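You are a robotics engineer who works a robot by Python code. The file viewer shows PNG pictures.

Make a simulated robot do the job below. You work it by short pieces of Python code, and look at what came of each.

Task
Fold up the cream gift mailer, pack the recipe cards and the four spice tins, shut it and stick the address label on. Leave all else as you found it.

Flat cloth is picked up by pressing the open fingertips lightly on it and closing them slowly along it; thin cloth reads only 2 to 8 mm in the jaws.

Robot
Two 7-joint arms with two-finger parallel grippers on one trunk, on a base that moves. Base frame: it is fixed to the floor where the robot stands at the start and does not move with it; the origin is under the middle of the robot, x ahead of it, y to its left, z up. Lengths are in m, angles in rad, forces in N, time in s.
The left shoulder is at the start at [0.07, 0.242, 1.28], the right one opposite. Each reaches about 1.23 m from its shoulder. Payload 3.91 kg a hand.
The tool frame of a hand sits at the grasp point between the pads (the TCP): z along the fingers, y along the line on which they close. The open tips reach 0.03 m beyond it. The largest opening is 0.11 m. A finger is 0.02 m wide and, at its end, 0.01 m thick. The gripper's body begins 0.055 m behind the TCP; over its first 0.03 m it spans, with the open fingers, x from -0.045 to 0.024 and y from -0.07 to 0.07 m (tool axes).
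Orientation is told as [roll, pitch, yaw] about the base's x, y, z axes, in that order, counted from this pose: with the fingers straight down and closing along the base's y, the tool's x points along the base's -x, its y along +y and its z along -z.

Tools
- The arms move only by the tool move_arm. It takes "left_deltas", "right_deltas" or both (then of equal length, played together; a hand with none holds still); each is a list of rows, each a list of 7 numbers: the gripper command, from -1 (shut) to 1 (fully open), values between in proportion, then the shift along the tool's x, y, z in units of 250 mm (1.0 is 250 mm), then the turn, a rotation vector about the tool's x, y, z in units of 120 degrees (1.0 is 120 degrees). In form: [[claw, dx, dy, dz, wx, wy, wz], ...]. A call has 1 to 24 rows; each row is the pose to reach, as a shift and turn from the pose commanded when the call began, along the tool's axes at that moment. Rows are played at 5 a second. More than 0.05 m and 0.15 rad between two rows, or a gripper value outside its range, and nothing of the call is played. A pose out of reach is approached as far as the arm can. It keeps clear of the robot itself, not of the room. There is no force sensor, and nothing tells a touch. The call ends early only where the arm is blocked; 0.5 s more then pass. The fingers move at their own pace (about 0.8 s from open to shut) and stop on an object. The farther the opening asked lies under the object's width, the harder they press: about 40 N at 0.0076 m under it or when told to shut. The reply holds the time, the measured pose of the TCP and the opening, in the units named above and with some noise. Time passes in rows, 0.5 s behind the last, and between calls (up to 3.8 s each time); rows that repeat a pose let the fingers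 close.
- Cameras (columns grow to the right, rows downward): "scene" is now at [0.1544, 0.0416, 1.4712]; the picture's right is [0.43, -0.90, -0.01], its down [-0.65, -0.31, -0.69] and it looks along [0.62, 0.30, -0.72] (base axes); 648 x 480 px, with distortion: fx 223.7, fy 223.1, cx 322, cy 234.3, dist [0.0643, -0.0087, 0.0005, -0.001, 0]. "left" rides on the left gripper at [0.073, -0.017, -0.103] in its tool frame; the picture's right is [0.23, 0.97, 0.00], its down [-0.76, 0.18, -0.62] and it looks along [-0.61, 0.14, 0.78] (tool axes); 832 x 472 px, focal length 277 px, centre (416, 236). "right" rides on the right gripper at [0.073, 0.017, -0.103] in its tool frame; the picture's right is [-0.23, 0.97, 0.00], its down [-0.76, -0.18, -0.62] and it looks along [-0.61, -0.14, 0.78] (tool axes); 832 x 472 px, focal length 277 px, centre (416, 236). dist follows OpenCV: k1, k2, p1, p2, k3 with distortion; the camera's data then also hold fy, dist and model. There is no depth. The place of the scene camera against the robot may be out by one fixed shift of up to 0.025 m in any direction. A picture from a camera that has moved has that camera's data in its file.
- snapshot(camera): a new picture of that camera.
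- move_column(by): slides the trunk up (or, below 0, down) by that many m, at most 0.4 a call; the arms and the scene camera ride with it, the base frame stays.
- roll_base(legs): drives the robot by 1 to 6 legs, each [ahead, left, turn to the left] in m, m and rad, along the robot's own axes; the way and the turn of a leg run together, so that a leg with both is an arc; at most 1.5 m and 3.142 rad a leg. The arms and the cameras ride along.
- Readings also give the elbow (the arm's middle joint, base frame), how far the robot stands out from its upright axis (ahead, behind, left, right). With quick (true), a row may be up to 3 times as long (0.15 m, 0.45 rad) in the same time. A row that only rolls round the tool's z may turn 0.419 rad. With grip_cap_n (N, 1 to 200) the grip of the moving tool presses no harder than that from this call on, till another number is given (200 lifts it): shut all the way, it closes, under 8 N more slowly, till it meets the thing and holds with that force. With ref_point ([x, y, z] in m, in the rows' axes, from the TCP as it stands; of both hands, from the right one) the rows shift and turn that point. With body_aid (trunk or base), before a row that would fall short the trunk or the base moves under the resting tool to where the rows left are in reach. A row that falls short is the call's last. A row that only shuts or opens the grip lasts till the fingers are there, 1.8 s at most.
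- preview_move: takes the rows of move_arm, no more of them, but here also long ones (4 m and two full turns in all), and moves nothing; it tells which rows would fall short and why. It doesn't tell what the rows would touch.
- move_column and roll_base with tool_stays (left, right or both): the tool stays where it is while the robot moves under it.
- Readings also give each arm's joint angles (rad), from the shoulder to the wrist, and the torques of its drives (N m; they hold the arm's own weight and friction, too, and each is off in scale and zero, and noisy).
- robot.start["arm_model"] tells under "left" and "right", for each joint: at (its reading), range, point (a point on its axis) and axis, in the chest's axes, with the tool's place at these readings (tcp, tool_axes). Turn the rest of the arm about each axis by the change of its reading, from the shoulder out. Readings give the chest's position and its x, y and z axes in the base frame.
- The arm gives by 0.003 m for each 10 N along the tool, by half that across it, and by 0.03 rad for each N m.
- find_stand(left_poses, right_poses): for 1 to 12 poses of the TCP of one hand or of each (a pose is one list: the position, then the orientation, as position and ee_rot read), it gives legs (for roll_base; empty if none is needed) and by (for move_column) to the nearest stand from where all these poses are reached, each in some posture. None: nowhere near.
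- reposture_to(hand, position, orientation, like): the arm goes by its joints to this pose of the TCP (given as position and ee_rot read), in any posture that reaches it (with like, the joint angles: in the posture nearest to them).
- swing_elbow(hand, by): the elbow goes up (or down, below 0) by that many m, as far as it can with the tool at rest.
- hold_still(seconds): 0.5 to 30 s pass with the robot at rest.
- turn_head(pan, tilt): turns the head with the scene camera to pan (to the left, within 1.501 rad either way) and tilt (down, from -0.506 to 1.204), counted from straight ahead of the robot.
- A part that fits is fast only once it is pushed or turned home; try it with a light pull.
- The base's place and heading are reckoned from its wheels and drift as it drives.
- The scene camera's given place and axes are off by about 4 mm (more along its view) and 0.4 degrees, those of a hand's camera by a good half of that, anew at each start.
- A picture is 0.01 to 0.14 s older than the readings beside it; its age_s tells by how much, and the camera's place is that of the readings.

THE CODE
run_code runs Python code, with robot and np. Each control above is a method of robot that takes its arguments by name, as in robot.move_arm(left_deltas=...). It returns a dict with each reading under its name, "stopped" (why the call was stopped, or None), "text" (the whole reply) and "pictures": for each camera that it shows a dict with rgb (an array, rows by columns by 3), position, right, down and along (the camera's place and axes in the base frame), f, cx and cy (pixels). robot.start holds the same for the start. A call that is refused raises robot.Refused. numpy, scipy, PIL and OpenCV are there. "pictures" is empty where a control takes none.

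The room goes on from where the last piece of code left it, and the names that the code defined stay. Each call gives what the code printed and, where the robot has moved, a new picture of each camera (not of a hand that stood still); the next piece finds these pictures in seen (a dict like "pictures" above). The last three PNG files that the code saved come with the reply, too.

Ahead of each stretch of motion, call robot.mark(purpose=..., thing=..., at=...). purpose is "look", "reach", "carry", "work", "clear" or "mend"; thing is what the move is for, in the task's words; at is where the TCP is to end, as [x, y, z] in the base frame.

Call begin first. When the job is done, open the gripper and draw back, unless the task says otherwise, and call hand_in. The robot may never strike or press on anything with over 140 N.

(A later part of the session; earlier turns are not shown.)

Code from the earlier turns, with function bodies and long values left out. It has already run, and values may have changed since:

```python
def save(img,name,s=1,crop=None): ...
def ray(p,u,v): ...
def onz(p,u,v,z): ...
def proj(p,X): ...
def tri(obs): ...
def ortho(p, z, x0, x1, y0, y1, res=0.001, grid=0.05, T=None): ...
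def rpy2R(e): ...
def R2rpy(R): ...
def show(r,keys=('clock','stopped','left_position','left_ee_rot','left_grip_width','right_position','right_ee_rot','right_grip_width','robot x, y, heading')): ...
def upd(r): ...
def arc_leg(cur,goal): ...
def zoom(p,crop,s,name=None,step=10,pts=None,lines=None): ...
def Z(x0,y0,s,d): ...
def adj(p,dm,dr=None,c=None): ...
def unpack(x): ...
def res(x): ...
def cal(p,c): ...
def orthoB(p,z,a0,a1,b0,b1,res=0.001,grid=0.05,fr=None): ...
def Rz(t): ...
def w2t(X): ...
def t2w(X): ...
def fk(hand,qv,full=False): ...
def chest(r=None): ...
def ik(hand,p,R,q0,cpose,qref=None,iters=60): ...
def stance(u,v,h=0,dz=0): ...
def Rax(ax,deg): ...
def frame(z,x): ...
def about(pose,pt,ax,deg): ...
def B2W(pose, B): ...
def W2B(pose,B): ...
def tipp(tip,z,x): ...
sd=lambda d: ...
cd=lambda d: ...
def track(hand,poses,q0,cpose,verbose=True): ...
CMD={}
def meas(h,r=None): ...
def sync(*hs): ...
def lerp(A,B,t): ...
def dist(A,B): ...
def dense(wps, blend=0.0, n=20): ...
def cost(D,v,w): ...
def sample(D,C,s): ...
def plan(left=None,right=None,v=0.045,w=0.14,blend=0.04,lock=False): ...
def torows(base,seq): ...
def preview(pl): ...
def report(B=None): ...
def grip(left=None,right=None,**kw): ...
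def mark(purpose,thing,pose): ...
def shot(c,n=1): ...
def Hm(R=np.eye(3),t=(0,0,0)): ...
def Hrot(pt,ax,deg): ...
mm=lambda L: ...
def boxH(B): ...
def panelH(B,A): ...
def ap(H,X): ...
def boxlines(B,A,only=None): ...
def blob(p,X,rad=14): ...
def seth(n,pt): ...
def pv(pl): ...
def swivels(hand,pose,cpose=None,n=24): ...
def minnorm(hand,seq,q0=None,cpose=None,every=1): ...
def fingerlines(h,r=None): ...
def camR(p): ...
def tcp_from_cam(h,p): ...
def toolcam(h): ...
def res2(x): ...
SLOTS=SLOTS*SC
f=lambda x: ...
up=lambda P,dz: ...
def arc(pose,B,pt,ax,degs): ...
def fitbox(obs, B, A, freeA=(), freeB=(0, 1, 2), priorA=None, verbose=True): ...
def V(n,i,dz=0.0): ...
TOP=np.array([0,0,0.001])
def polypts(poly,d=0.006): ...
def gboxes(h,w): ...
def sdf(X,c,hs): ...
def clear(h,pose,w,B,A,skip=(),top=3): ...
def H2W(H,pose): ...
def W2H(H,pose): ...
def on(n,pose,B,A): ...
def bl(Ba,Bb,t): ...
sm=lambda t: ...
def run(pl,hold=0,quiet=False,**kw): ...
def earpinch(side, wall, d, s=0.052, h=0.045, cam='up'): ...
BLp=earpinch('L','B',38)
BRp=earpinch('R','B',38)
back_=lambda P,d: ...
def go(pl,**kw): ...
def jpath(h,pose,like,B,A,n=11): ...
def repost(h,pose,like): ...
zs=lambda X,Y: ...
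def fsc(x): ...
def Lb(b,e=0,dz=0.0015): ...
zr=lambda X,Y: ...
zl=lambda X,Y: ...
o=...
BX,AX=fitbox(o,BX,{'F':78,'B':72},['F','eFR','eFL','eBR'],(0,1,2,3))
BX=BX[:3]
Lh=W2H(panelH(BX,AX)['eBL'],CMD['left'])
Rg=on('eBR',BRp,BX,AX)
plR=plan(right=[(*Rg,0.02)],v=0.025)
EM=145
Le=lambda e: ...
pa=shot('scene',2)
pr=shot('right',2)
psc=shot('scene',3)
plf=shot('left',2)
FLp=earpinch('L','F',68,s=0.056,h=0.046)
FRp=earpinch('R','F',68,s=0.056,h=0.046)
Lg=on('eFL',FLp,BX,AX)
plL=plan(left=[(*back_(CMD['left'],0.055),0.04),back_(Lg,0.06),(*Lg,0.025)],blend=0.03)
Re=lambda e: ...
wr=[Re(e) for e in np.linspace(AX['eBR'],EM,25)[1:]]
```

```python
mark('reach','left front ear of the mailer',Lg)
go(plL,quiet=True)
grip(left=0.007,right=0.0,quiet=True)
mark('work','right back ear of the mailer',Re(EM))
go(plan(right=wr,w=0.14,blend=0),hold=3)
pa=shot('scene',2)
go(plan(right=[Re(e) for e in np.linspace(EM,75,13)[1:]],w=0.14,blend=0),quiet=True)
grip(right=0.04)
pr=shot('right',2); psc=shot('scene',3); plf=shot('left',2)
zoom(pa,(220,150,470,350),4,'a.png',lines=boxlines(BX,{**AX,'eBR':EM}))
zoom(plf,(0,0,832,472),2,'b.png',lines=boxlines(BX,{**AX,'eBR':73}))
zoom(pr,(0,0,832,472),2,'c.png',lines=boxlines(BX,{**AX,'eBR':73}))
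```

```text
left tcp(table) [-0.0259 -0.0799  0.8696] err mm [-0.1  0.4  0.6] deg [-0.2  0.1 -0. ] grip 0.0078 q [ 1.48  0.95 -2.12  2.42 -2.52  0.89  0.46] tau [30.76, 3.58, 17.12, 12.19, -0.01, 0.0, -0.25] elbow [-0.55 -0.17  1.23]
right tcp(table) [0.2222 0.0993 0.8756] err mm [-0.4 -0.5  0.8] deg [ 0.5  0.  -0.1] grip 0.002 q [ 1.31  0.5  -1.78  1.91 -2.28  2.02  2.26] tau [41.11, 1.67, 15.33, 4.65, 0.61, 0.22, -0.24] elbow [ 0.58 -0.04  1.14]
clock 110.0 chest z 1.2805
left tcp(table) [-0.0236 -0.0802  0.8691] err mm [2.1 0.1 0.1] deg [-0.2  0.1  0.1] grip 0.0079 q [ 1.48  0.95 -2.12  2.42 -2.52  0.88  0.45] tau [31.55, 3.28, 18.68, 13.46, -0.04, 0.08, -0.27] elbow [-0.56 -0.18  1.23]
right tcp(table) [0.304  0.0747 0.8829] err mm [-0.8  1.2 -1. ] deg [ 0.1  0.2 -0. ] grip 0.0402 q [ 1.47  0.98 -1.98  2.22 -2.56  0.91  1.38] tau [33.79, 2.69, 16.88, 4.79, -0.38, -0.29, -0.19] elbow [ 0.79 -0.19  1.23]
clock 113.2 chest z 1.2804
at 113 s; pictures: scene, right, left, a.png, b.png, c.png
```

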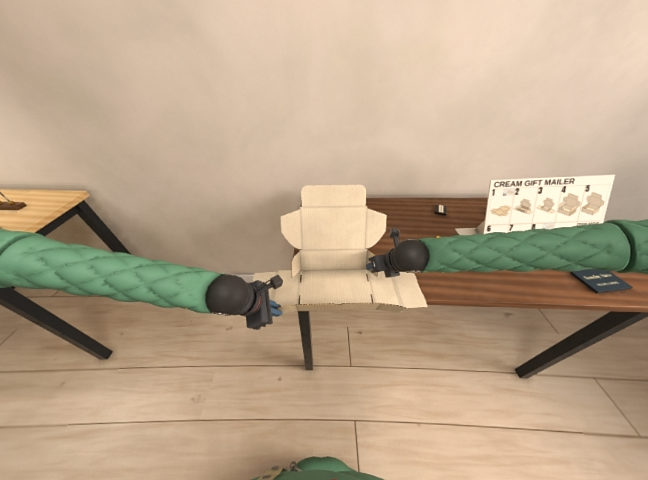

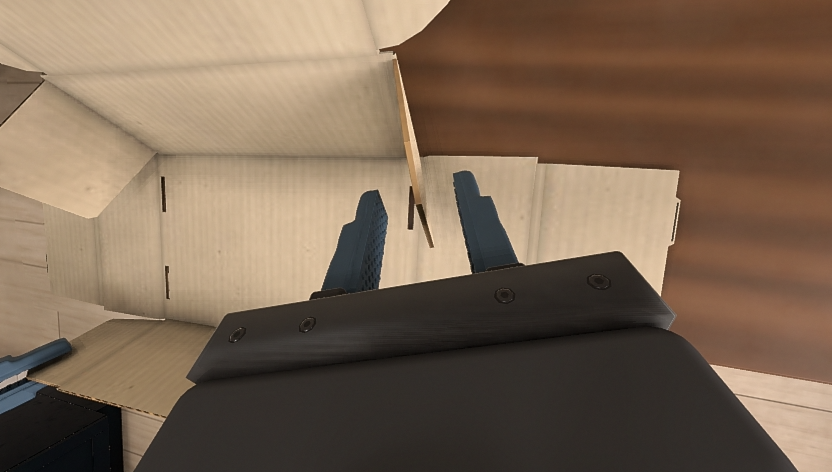

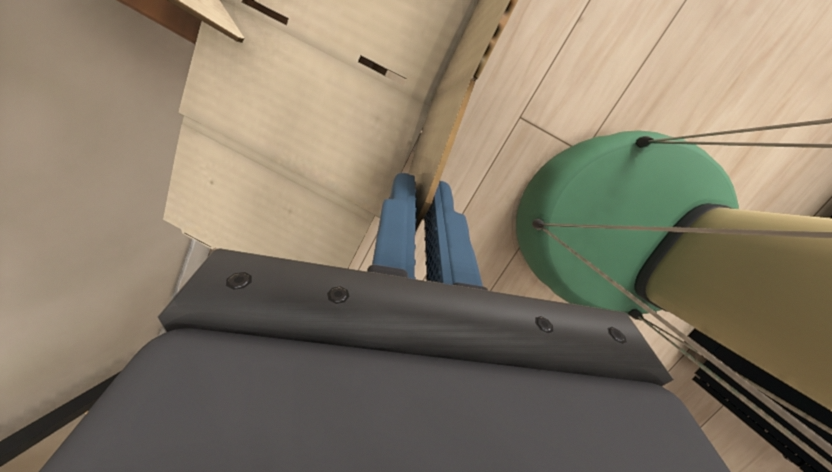

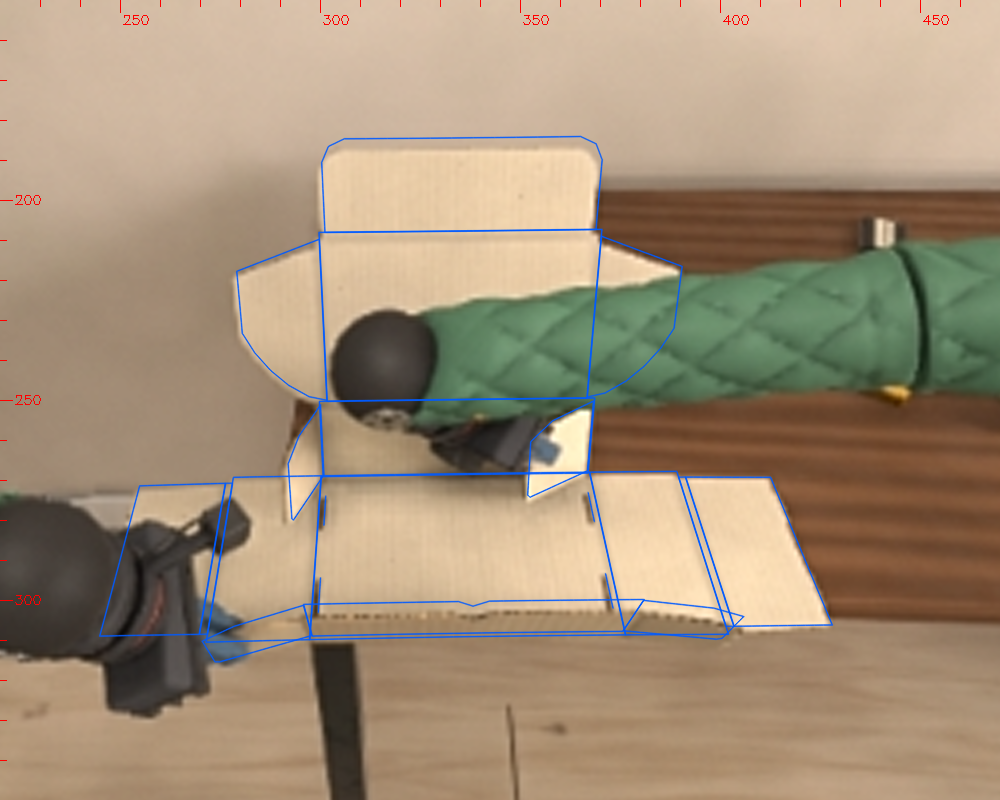

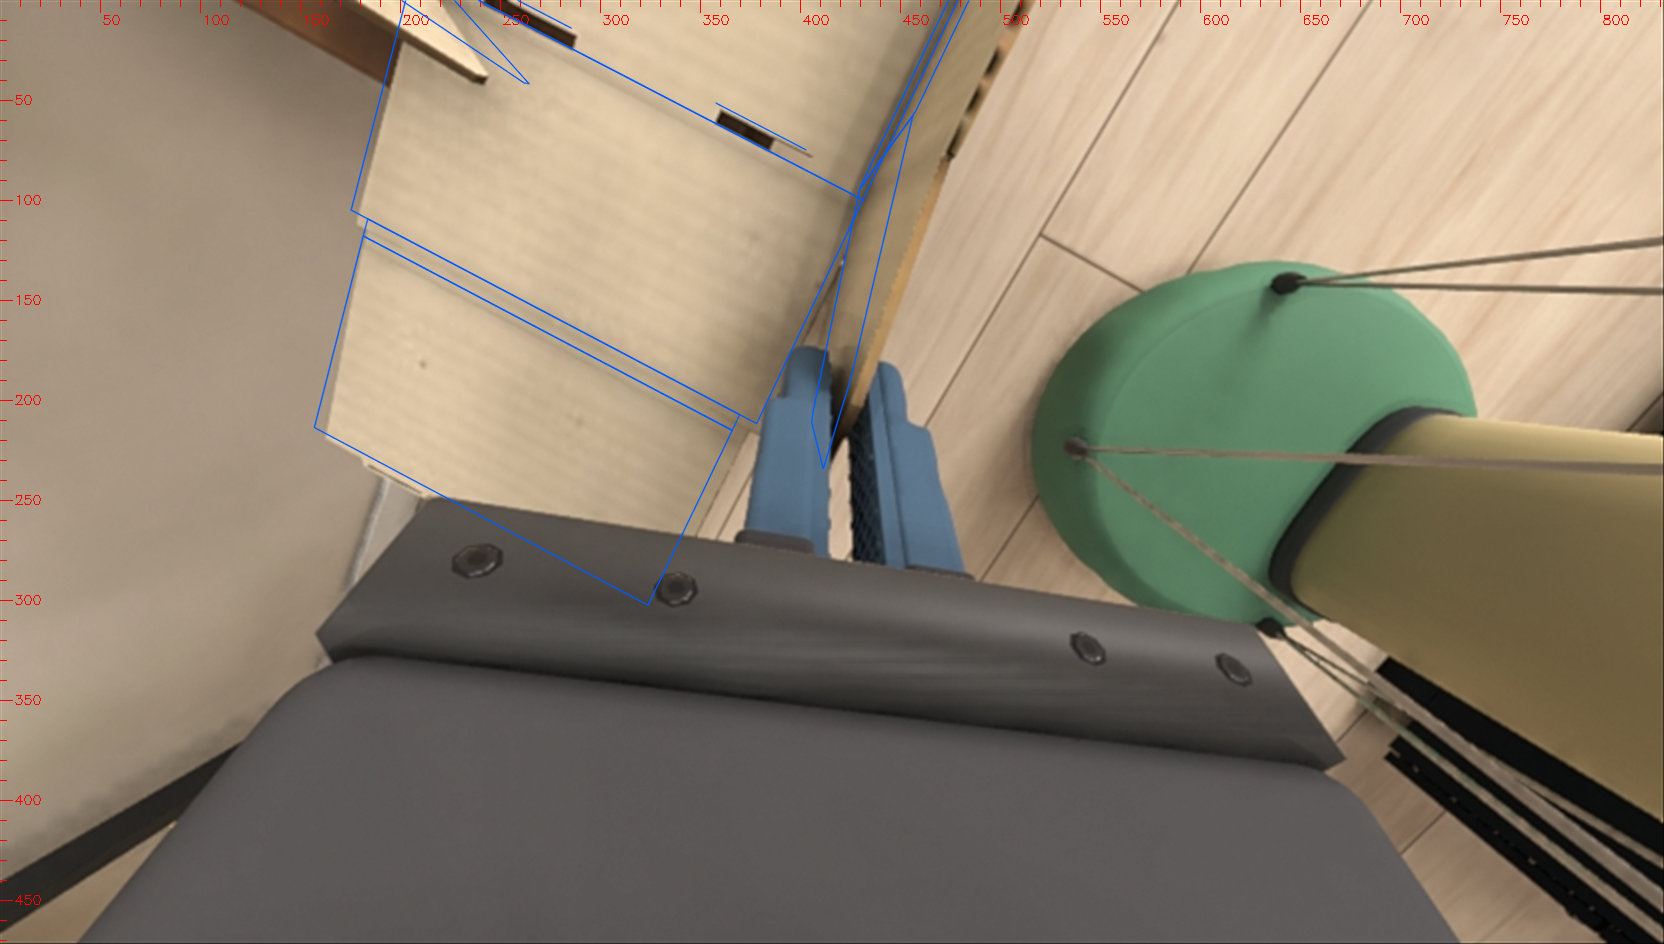

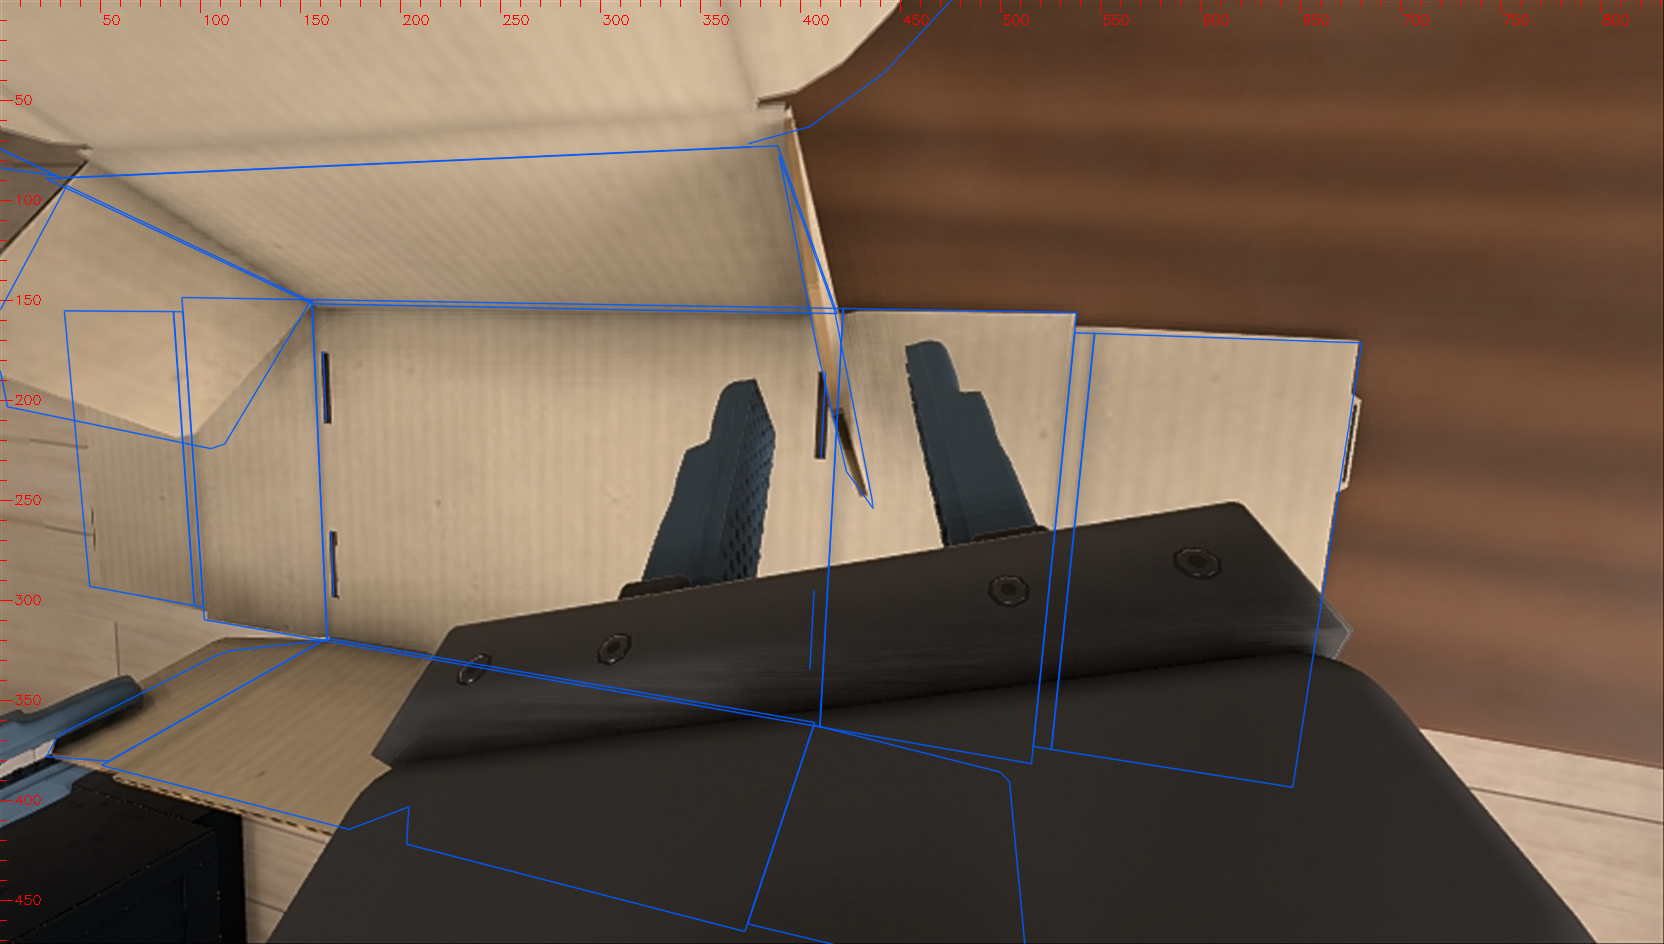

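```python
h2=lambda X,Y:(X/2,Y/2)
D0=lambda s:np.array([s*0.1178,0.1635,0])
o=[(pr,'base',SLOTS[1]+TOP,*h2(326,388)),(pr,'base',SLOTS[0]+TOP,*h2(334,564)),(pr,'base',SLOTS[3]+TOP,*h2(821,415)),(pr,'B',D0(1),*h2(757,102)),(pr,'B',D0(-1),*h2(92,148)),
 (pr,'eBL',V('eBL',2),*h2(186,438)),(pr,'eBR',V('eBR',3),*h2(841,412)),(pr,'eBR',V('eBR',2),*h2(863,494)),(pr,'oR',V('oR',2,.001),*h2(1076,313)),(pr,'iR',V('iR',2,.001),*h2(1360,341)),
 (plf,'base',SLOTS[0]+TOP,*h2(765,133)),(plf,'F',V('F',6),*h2(952,157)),(plf,'eBL',V('eBL',2),*h2(486,78)),(plf,'eFL',V('eFL',3),*h2(843,436)),(pr,'eFL',V('eFL',2),*h2(222,638))]
BX,AX=fitbox(o,BX,AX,['F','B','eFL','eBL','eBR'],(0,1,2,3)); BX=BX[:3]
zoom(psc,(220,150,470,350),5,'b.png',lines=boxlines(BX,AX))
Rg=on('eFR',FRp,BX,AX)
plR=plan(right=[(*back_(CMD['right'],0.055),0.04),back_(Rg,0.06),(*Rg,0.03)],blend=0.03)
print([clear('right',x[:2],x[2],BX,AX,top=1)[0] for x in plR['right']])
Lh=W2H(panelH(BX,AX)['eFL'],CMD['left']); print(Lh[0]-FLp[0],np.degrees(dist(Lh,FLp)[1]))
Le=lambda e,f=AX['F']:on('eFL',FLp,BX,{**AX,'F':f,'eFL':e}); Re=lambda e,f=AX['F']:on('eFR',FRp,BX,{**AX,'F':f,'eFR':e})
EM=156
print(pv({'right':plR['right'][1::2]+[(*Rg,0.007)]*14,'left':[(*CMD['left'],0.007)]*(len(plR['right'][1::2]))+[(*Le(e),0) for e in np.linspace(-10,EM,14)]}))
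print(pv({'right':plR['right'][1::2]+[(*Re(e),0) for e in np.linspace(-10,EM,14)],'left':[(*Le(e),0) for e in np.linspace(-10,80,len(plR['right'][1::2]))]+[(*Le(80),0)]*14}))
```

```text
B [ 0.1614  0.0394  1.5529 -0.0034  0.      0.    ] A {'F': 69.7, 'B': 63.5, 'eFR': -5.4, 'eFL': -10.4, 'eBR': 75.0, 'eBL': 70.5} res [ 2.9 -1.   2.8 -1.2  2.  -1.7  2.5  2.1  1.2  0.6 -0.2 -2.3 -0.9  0.7  1.3 -0.8 -0.8 -1.8 -2.7 -1.4 -1.2 -2.2  3.8 -6.  -0.4 -0.9 -5.4 16.5  1.4  3. ]
[(16, 'eBR', 'tip+'), (35, 'eBR', 'tip+'), (49, 'eBR', 'tip+'), (59, 'eFR', 'fin-'), (46, 'eFR', 'fin-'), (34, 'eFR', 'tip-'), (21, 'eFR', 'tip-'), (16, 'eFR', 'tip-'), (22, 'eFR', 'tip-'), (26, 'eFR', 'tip-'), (15, 'eFR', 'tip+'), (14, 'eFR', 'tip+')]
[ 0.0012 -0.0015  0.0041] 8.05376492304803
every row is in reach
right hand would fall short: row 16, 17, 18, 19, 20 (row 16: joint 6, 7 at its end (1 is at the shoulder); short by 0.004 m and 1.03 rad; another posture of the arm reaches the last pose; with body_aid the robot looks for a place from which the rows are in rea
at 113 s; pictures: scene, b.png
```

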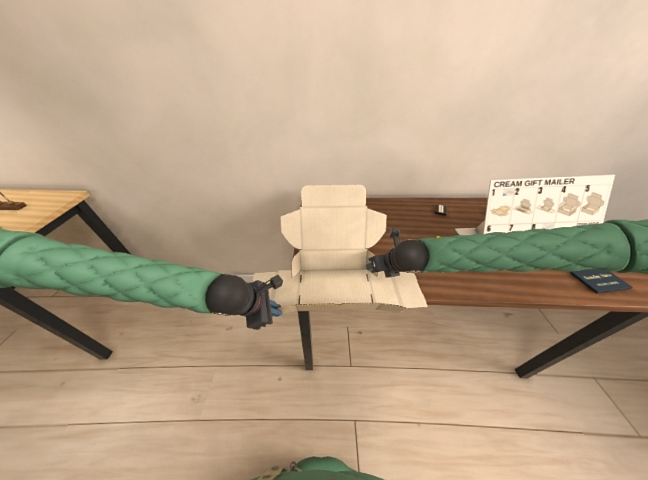

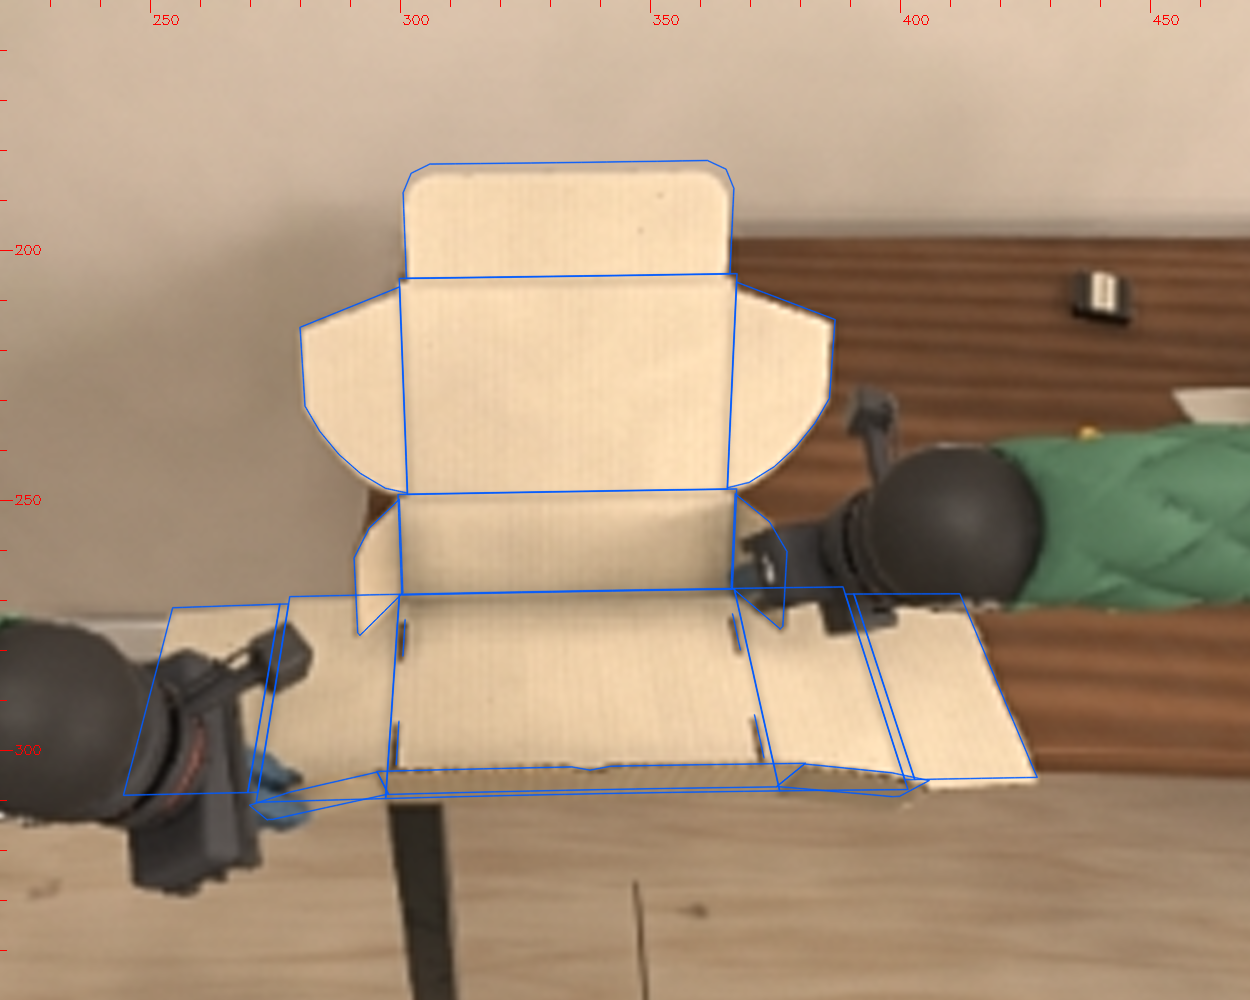

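```python
BX=(0.1605,0.0385,1.3); AX['eFL']=-10
_=minnorm('right',plR['right']+[Re(e) for e in range(0,161,10)],every=3)
for d in(50,60,75,90):
    Fp=earpinch('R','F',d,s=0.056,h=0.046); Rg_=on('eFR',Fp,BX,AX)
    plR=plan(right=[(*back_(CMD['right'],0.055),0.04),back_(Rg_,0.06),(*Rg_,0.03)],blend=0.03)
    print(d,pv({'right':plR['right'][1::2]+[(*on('eFR',Fp,BX,{**AX,'eFR':e}),0) for e in np.linspace(-5,EM,17)]}))
```

```text
0 [ 1.49  1.01 -1.99  2.24 -2.52  0.92  1.36] 0.000 [ 0.79 -0.2   1.24]
3 [ 1.6   1.12 -2.1   2.35 -2.5   0.83  0.96] 0.000 [ 0.83 -0.25  1.27]
6 [ 1.7   1.2  -2.25  2.4  -2.46  0.73  0.5 ] 0.000 [ 0.85 -0.29  1.29]
9 [ 1.82  1.25 -2.41  2.44 -2.38  0.66  0.  ] 0.000 [ 0.86 -0.32  1.3 ]
12 [ 1.76  1.12 -2.44  2.36 -2.43  0.6  -0.06] 0.000 [ 0.83 -0.26  1.3 ]
15 [ 1.94  0.93 -2.56  2.27 -1.98  0.55 -0.77] 0.000 [ 0.77 -0.19  1.38]
18 [ 1.98  0.75 -2.57  2.19 -1.69  0.64 -1.35] 0.000 [ 0.7  -0.12  1.42]
21 [ 2.    0.56 -2.56  2.16 -1.61  0.76 -1.74] 0.000 [ 0.62 -0.07  1.45]
24 [ 2.    0.37 -2.56  2.16 -1.67  0.87 -2.02] 0.000 [ 0.53 -0.04  1.47]
27 [ 1.98  0.23 -2.56  2.21 -1.82  0.99 -2.24] 0.000 [ 0.45 -0.01  1.47]
28 [ 1.97  0.19 -2.56  2.23 -1.89  1.04 -2.31] 0.000 [ 0.43 -0.01  1.46]
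50 right hand would fall short: row 18, 19, 20, 21, 22, 23 (row 18: joint 6, 7 at its end (1 is at the shoulder); short by 0.004 m and 1.274 rad; another posture of the arm reaches the last pose; with body_aid the robot looks for a place from which the rows are i
60 right hand would fall short: row 18, 19, 20, 21, 22, 23 (row 18: joint 6, 7 at its end (1 is at the shoulder); short by 0.003 m and 1.169 rad; another posture of the arm reaches the last pose; with body_aid the robot looks for a place from which the rows are i
75 right hand would fall short: row 18, 19, 20, 21, 22, 23 (row 18: joint 6, 7 at its end (1 is at the shoulder); short by 0.003 m and 0.873 rad; another posture of the arm reaches the last pose; with body_aid the robot looks for a place from which the rows are i
90 right hand would fall short: row 18, 19, 20, 21 (row 18: joint 5, 7 at its end (1 is at the shoulder); short by 0.003 m and 0.559 rad; another posture of the arm reaches the last pose; with body_aid the robot looks for a place from which the rows are in reach)
at 113 s; pictures: scene
```

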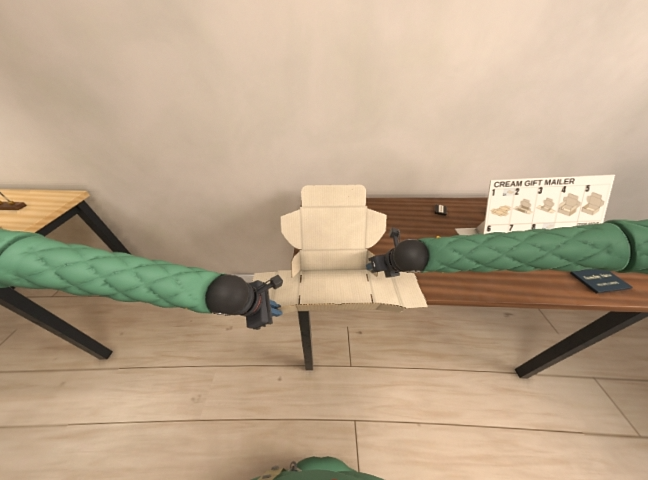

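```python
BX=(0.161,0.0387,1.35); AX.update(F=76.7,eFL=-14.6)
Le=lambda e:on('eFL',FLp,BX,{**AX,'eFL':e}); Re=lambda e:on('eFR',FRp,BX,{**AX,'eFR':e})
Rg=Re(-5)
plR=plan(right=[(*back_(CMD['right'],0.055),0.04),(*back_(Rg,0.065),0.045),(*Rg,0.035)],left=[(*CMD['left'],0.0)],blend=0.03)
plR['left']=[(*CMD['left'],0.0)]*len(plR['right'])
mark('reach','right front ear of the mailer',Rg)
go(plR,quiet=True)
grip(right=0.008,quiet=True)
mark('work','left front ear of the mailer',Le(EM))
go(plan(left=[Le(e) for e in np.linspace(-14.6,EM,28)[1:]],w=0.145,blend=0),hold=2)
pa=shot('left')
go(plan(left=[Le(e) for e in np.linspace(EM,80,13)[1:]],w=0.145,blend=0))
pr=shot('right',2); psc=shot('scene',3); plf=shot('left',2)
zoom(pa,(0,0,832,472),1.5,'a.png',lines=boxlines(BX,{**AX,'eFL':EM}))
zoom(plf,(0,0,832,472),2,'b.png',lines=boxlines(BX,{**AX,'eFL':80}))
zoom(pr,(0,0,832,472),2,'c.png',lines=boxlines(BX,{**AX,'eFL':80}))
```

```text
left tcp(table) [ 0.1002 -0.0353  0.879 ] err mm [ 0.8 -1.  -0.1] deg [-0.3 -0.2 -0. ] grip 0.0021 q [ 1.78  0.23 -2.25  2.09 -1.69  1.27 -2.41] tau [43.76, 1.29, 19.14, 5.09, 0.63, 0.72, -0.15] elbow [-0.23  0.01  1.37]
right tcp(table) [ 0.3554 -0.0598  0.8711] err mm [ 0.3  0.8 -0.4] deg [-0.1  0.2 -0. ] grip 0.0081 q [ 1.56  1.19 -2.17  2.36 -2.21  0.72 -0.18] tau [26.75, 1.55, 13.26, 6.03, 0.03, -0.67, -0.43] elbow [ 0.84 -0.28  1.26]
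clock 121.6 chest z 1.2832
left tcp(table) [0.027  0.001  0.8879] err mm [ 1.6 -0.8 -0.2] deg [-0.4  0.2 -0.1] grip 0.0021 q [ 1.72  0.61 -2.17  2.09 -1.55  1.02 -1.56] tau [42.91, -0.68, 21.29, 5.49, 0.6, 0.29, -0.23] elbow [-0.42 -0.05  1.33]
right tcp(table) [ 0.3547 -0.0616  0.8701] err mm [-0.4 -1.  -1.4] deg [-0.2  0.3  0.1] grip 0.0081 q [ 1.56  1.2  -2.17  2.36 -2.2   0.72 -0.18] tau [26.28, -0.12, 14.0, 6.14, -0.12, -0.36, -0.22] elbow [ 0.84 -0.28  1.26]
clock 124.3 chest z 1.2801
at 124 s; pictures: scene, right, left, a.png, b.png, c.png
```

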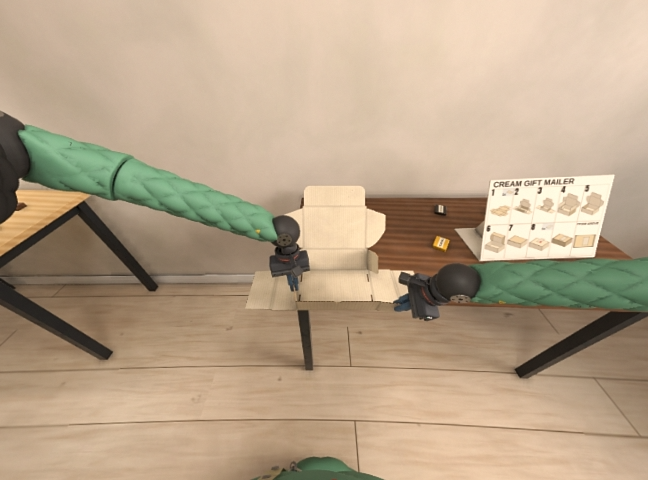

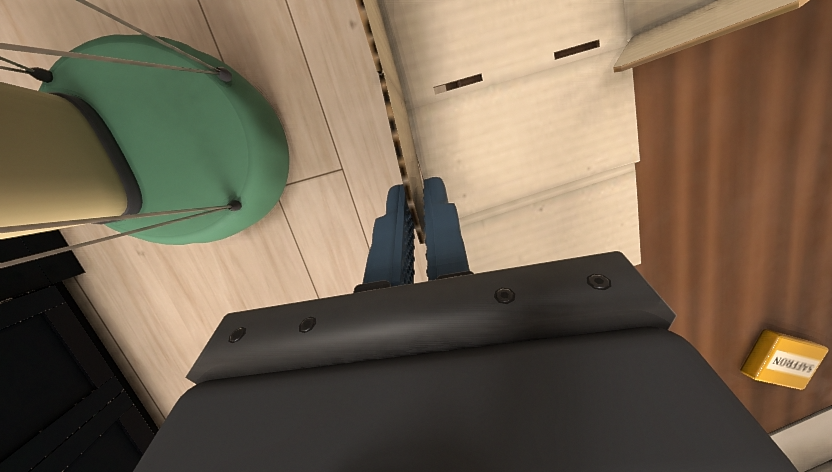

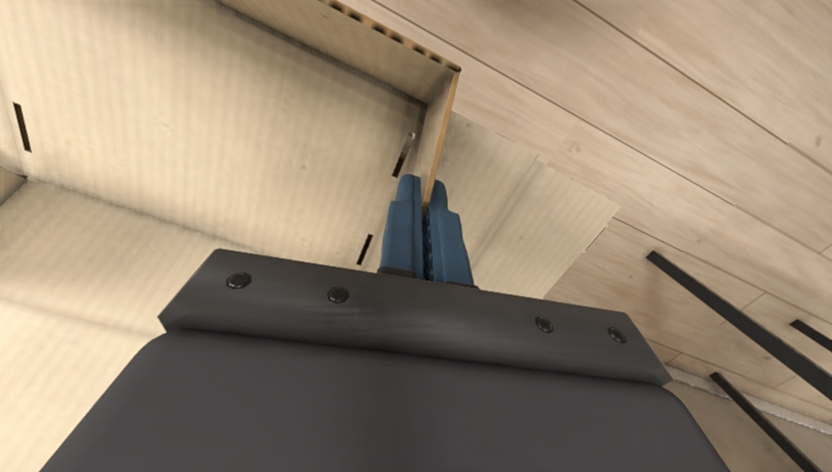

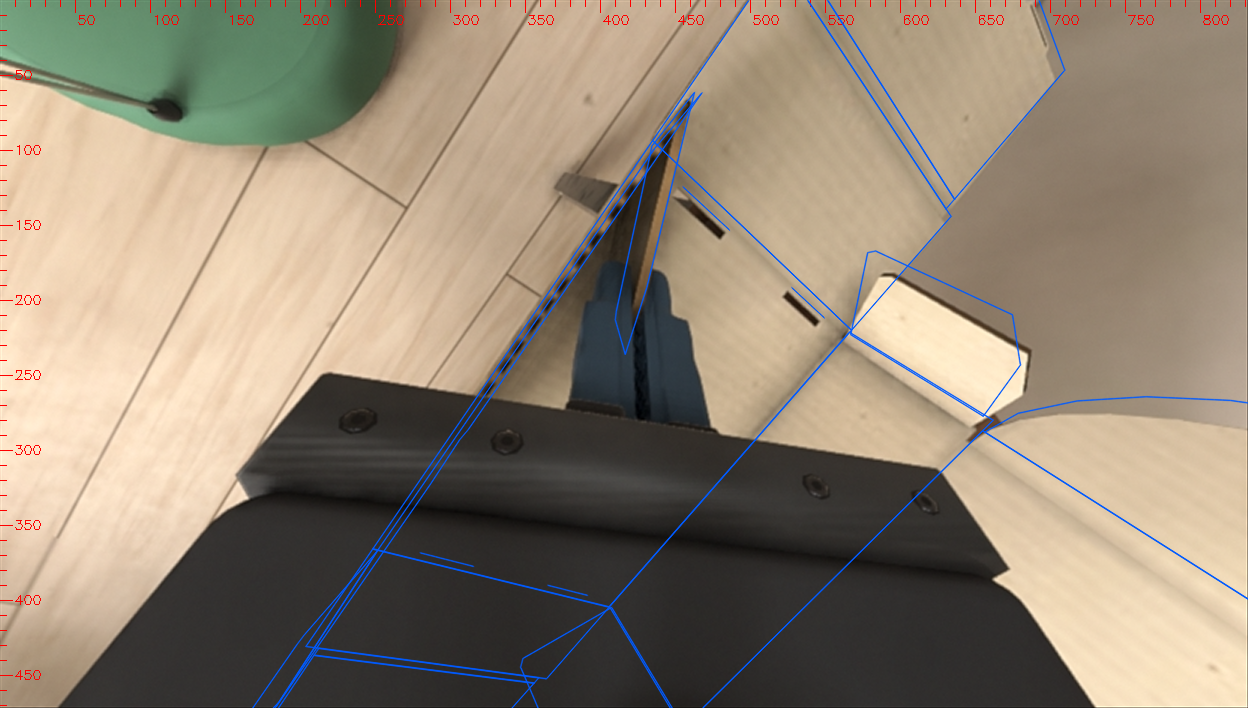

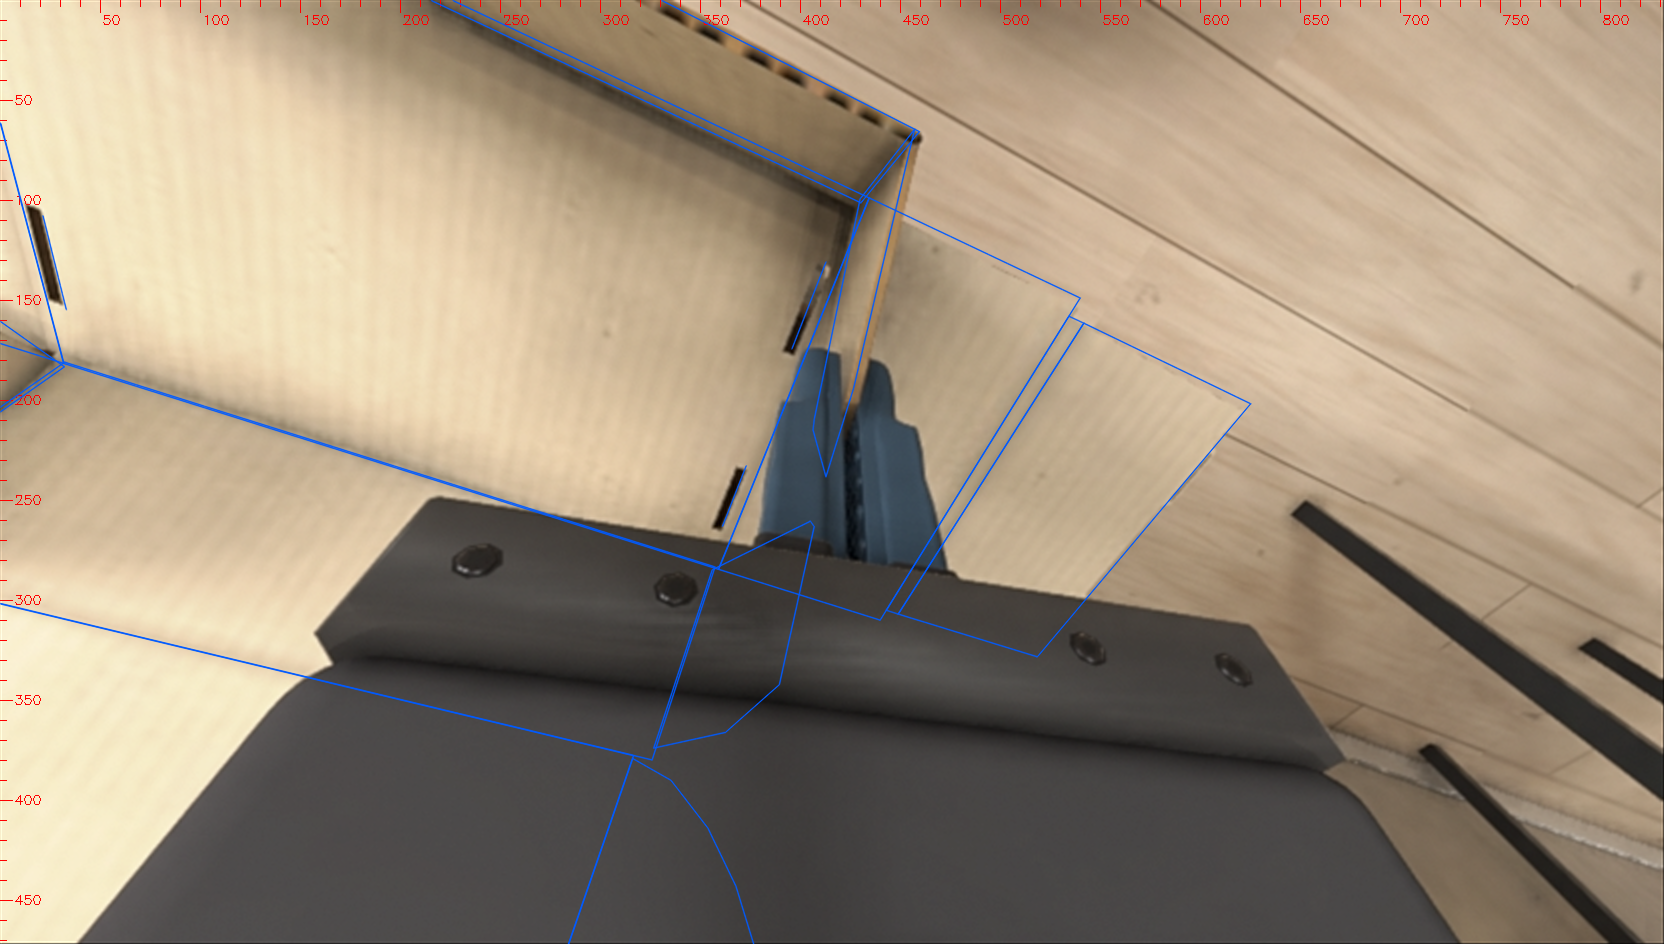

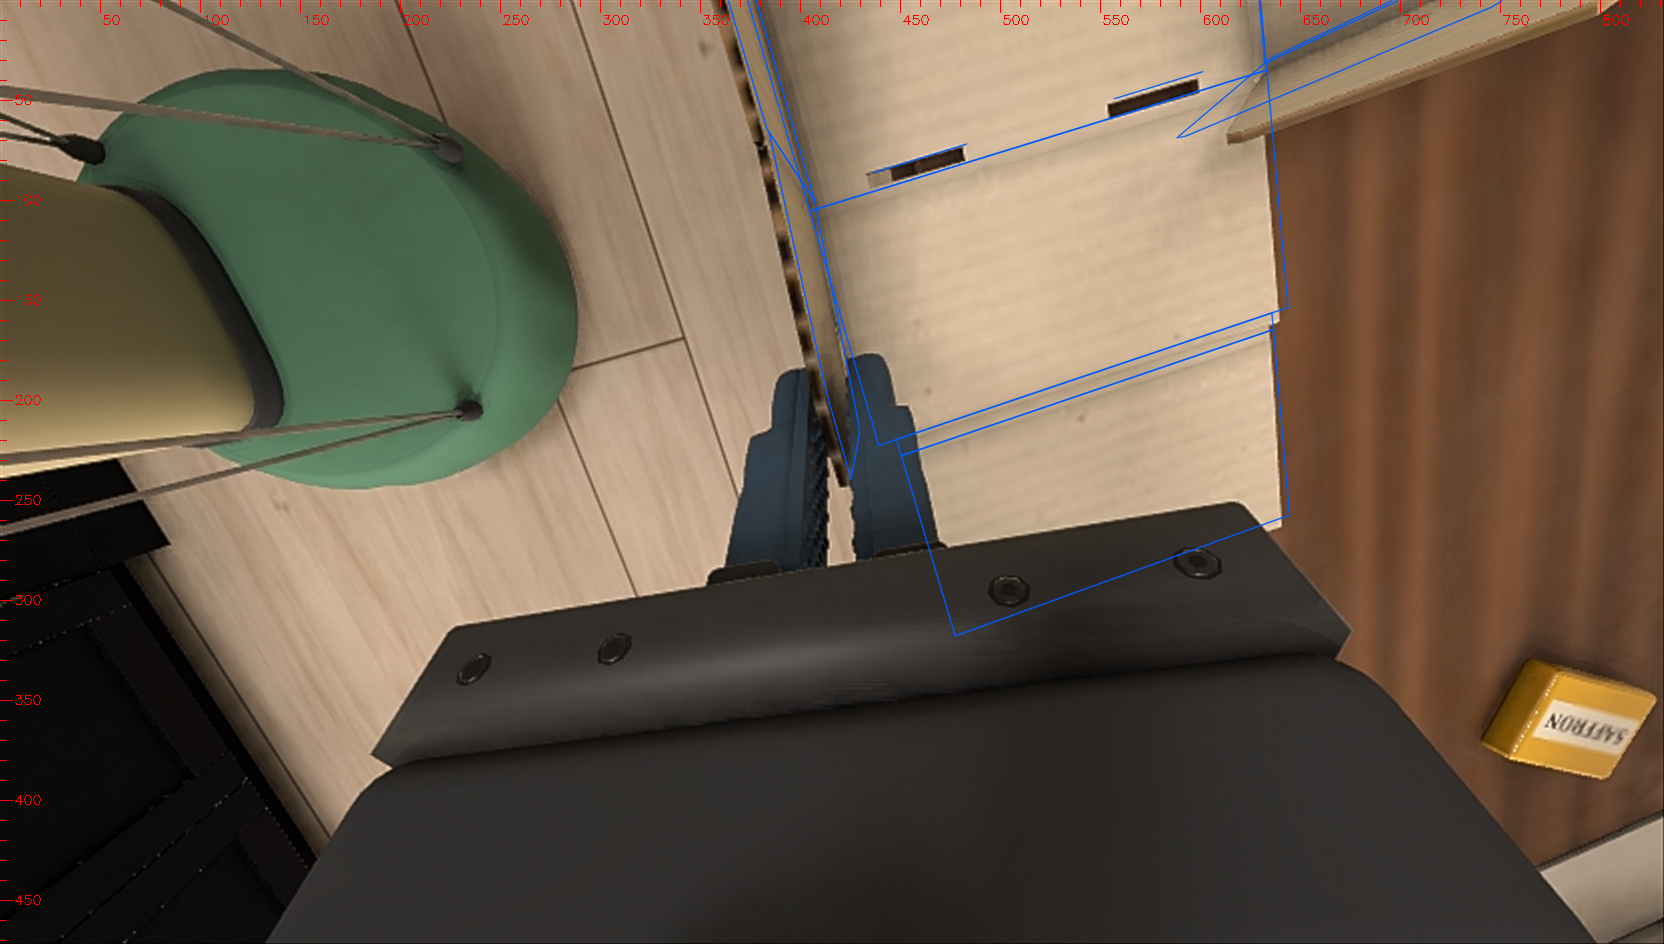

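```python
mark('work','right front ear of the mailer',Re(EM))
grip(right=0.0,quiet=True)
go(plan(right=[Re(e) for e in np.linspace(-5,EM,27)[1:]],w=0.145,blend=0),hold=2,quiet=True)
go(plan(right=[Re(e) for e in np.linspace(EM,80,13)[1:]],w=0.145,blend=0),quiet=True)
grip(left=0.04,right=0.04)
pr=shot('right',2); psc=shot('scene',3); plf=shot('left',2)
AX.update(eFL=80,eFR=80)
zoom(psc,(220,150,470,350),5,'a.png',lines=boxlines(BX,AX))
zoom(plf,(0,0,832,472),2,'b.png',lines=boxlines(BX,AX))
zoom(pr,(0,0,832,472),2,'c.png',lines=boxlines(BX,AX))
```

```text
left tcp(table) [0.0251 0.0024 0.8875] err mm [-0.4  0.7 -0.6] deg [-0.   0.1 -0. ] grip 0.04 q [ 1.73  0.61 -2.17  2.1  -1.56  1.01 -1.55] tau [44.17, -1.67, 21.9, 5.59, 0.74, 0.32, -0.22] elbow [-0.42 -0.06  1.33]
right tcp(table) [0.2984 0.0086 0.8895] err mm [0.2 0.5 1.4] deg [ 0.1 -0.  -0.4] grip 0.0402 q [ 1.67  0.84 -2.11  2.12 -1.6   1.12 -1.76] tau [39.62, -2.8, 16.4, 1.55, 0.22, -0.08, -0.43] elbow [ 0.74 -0.13  1.3 ]
clock 132.9 chest z 1.2781
at 133 s; pictures: scene, right, left, a.png, b.png, c.png
```

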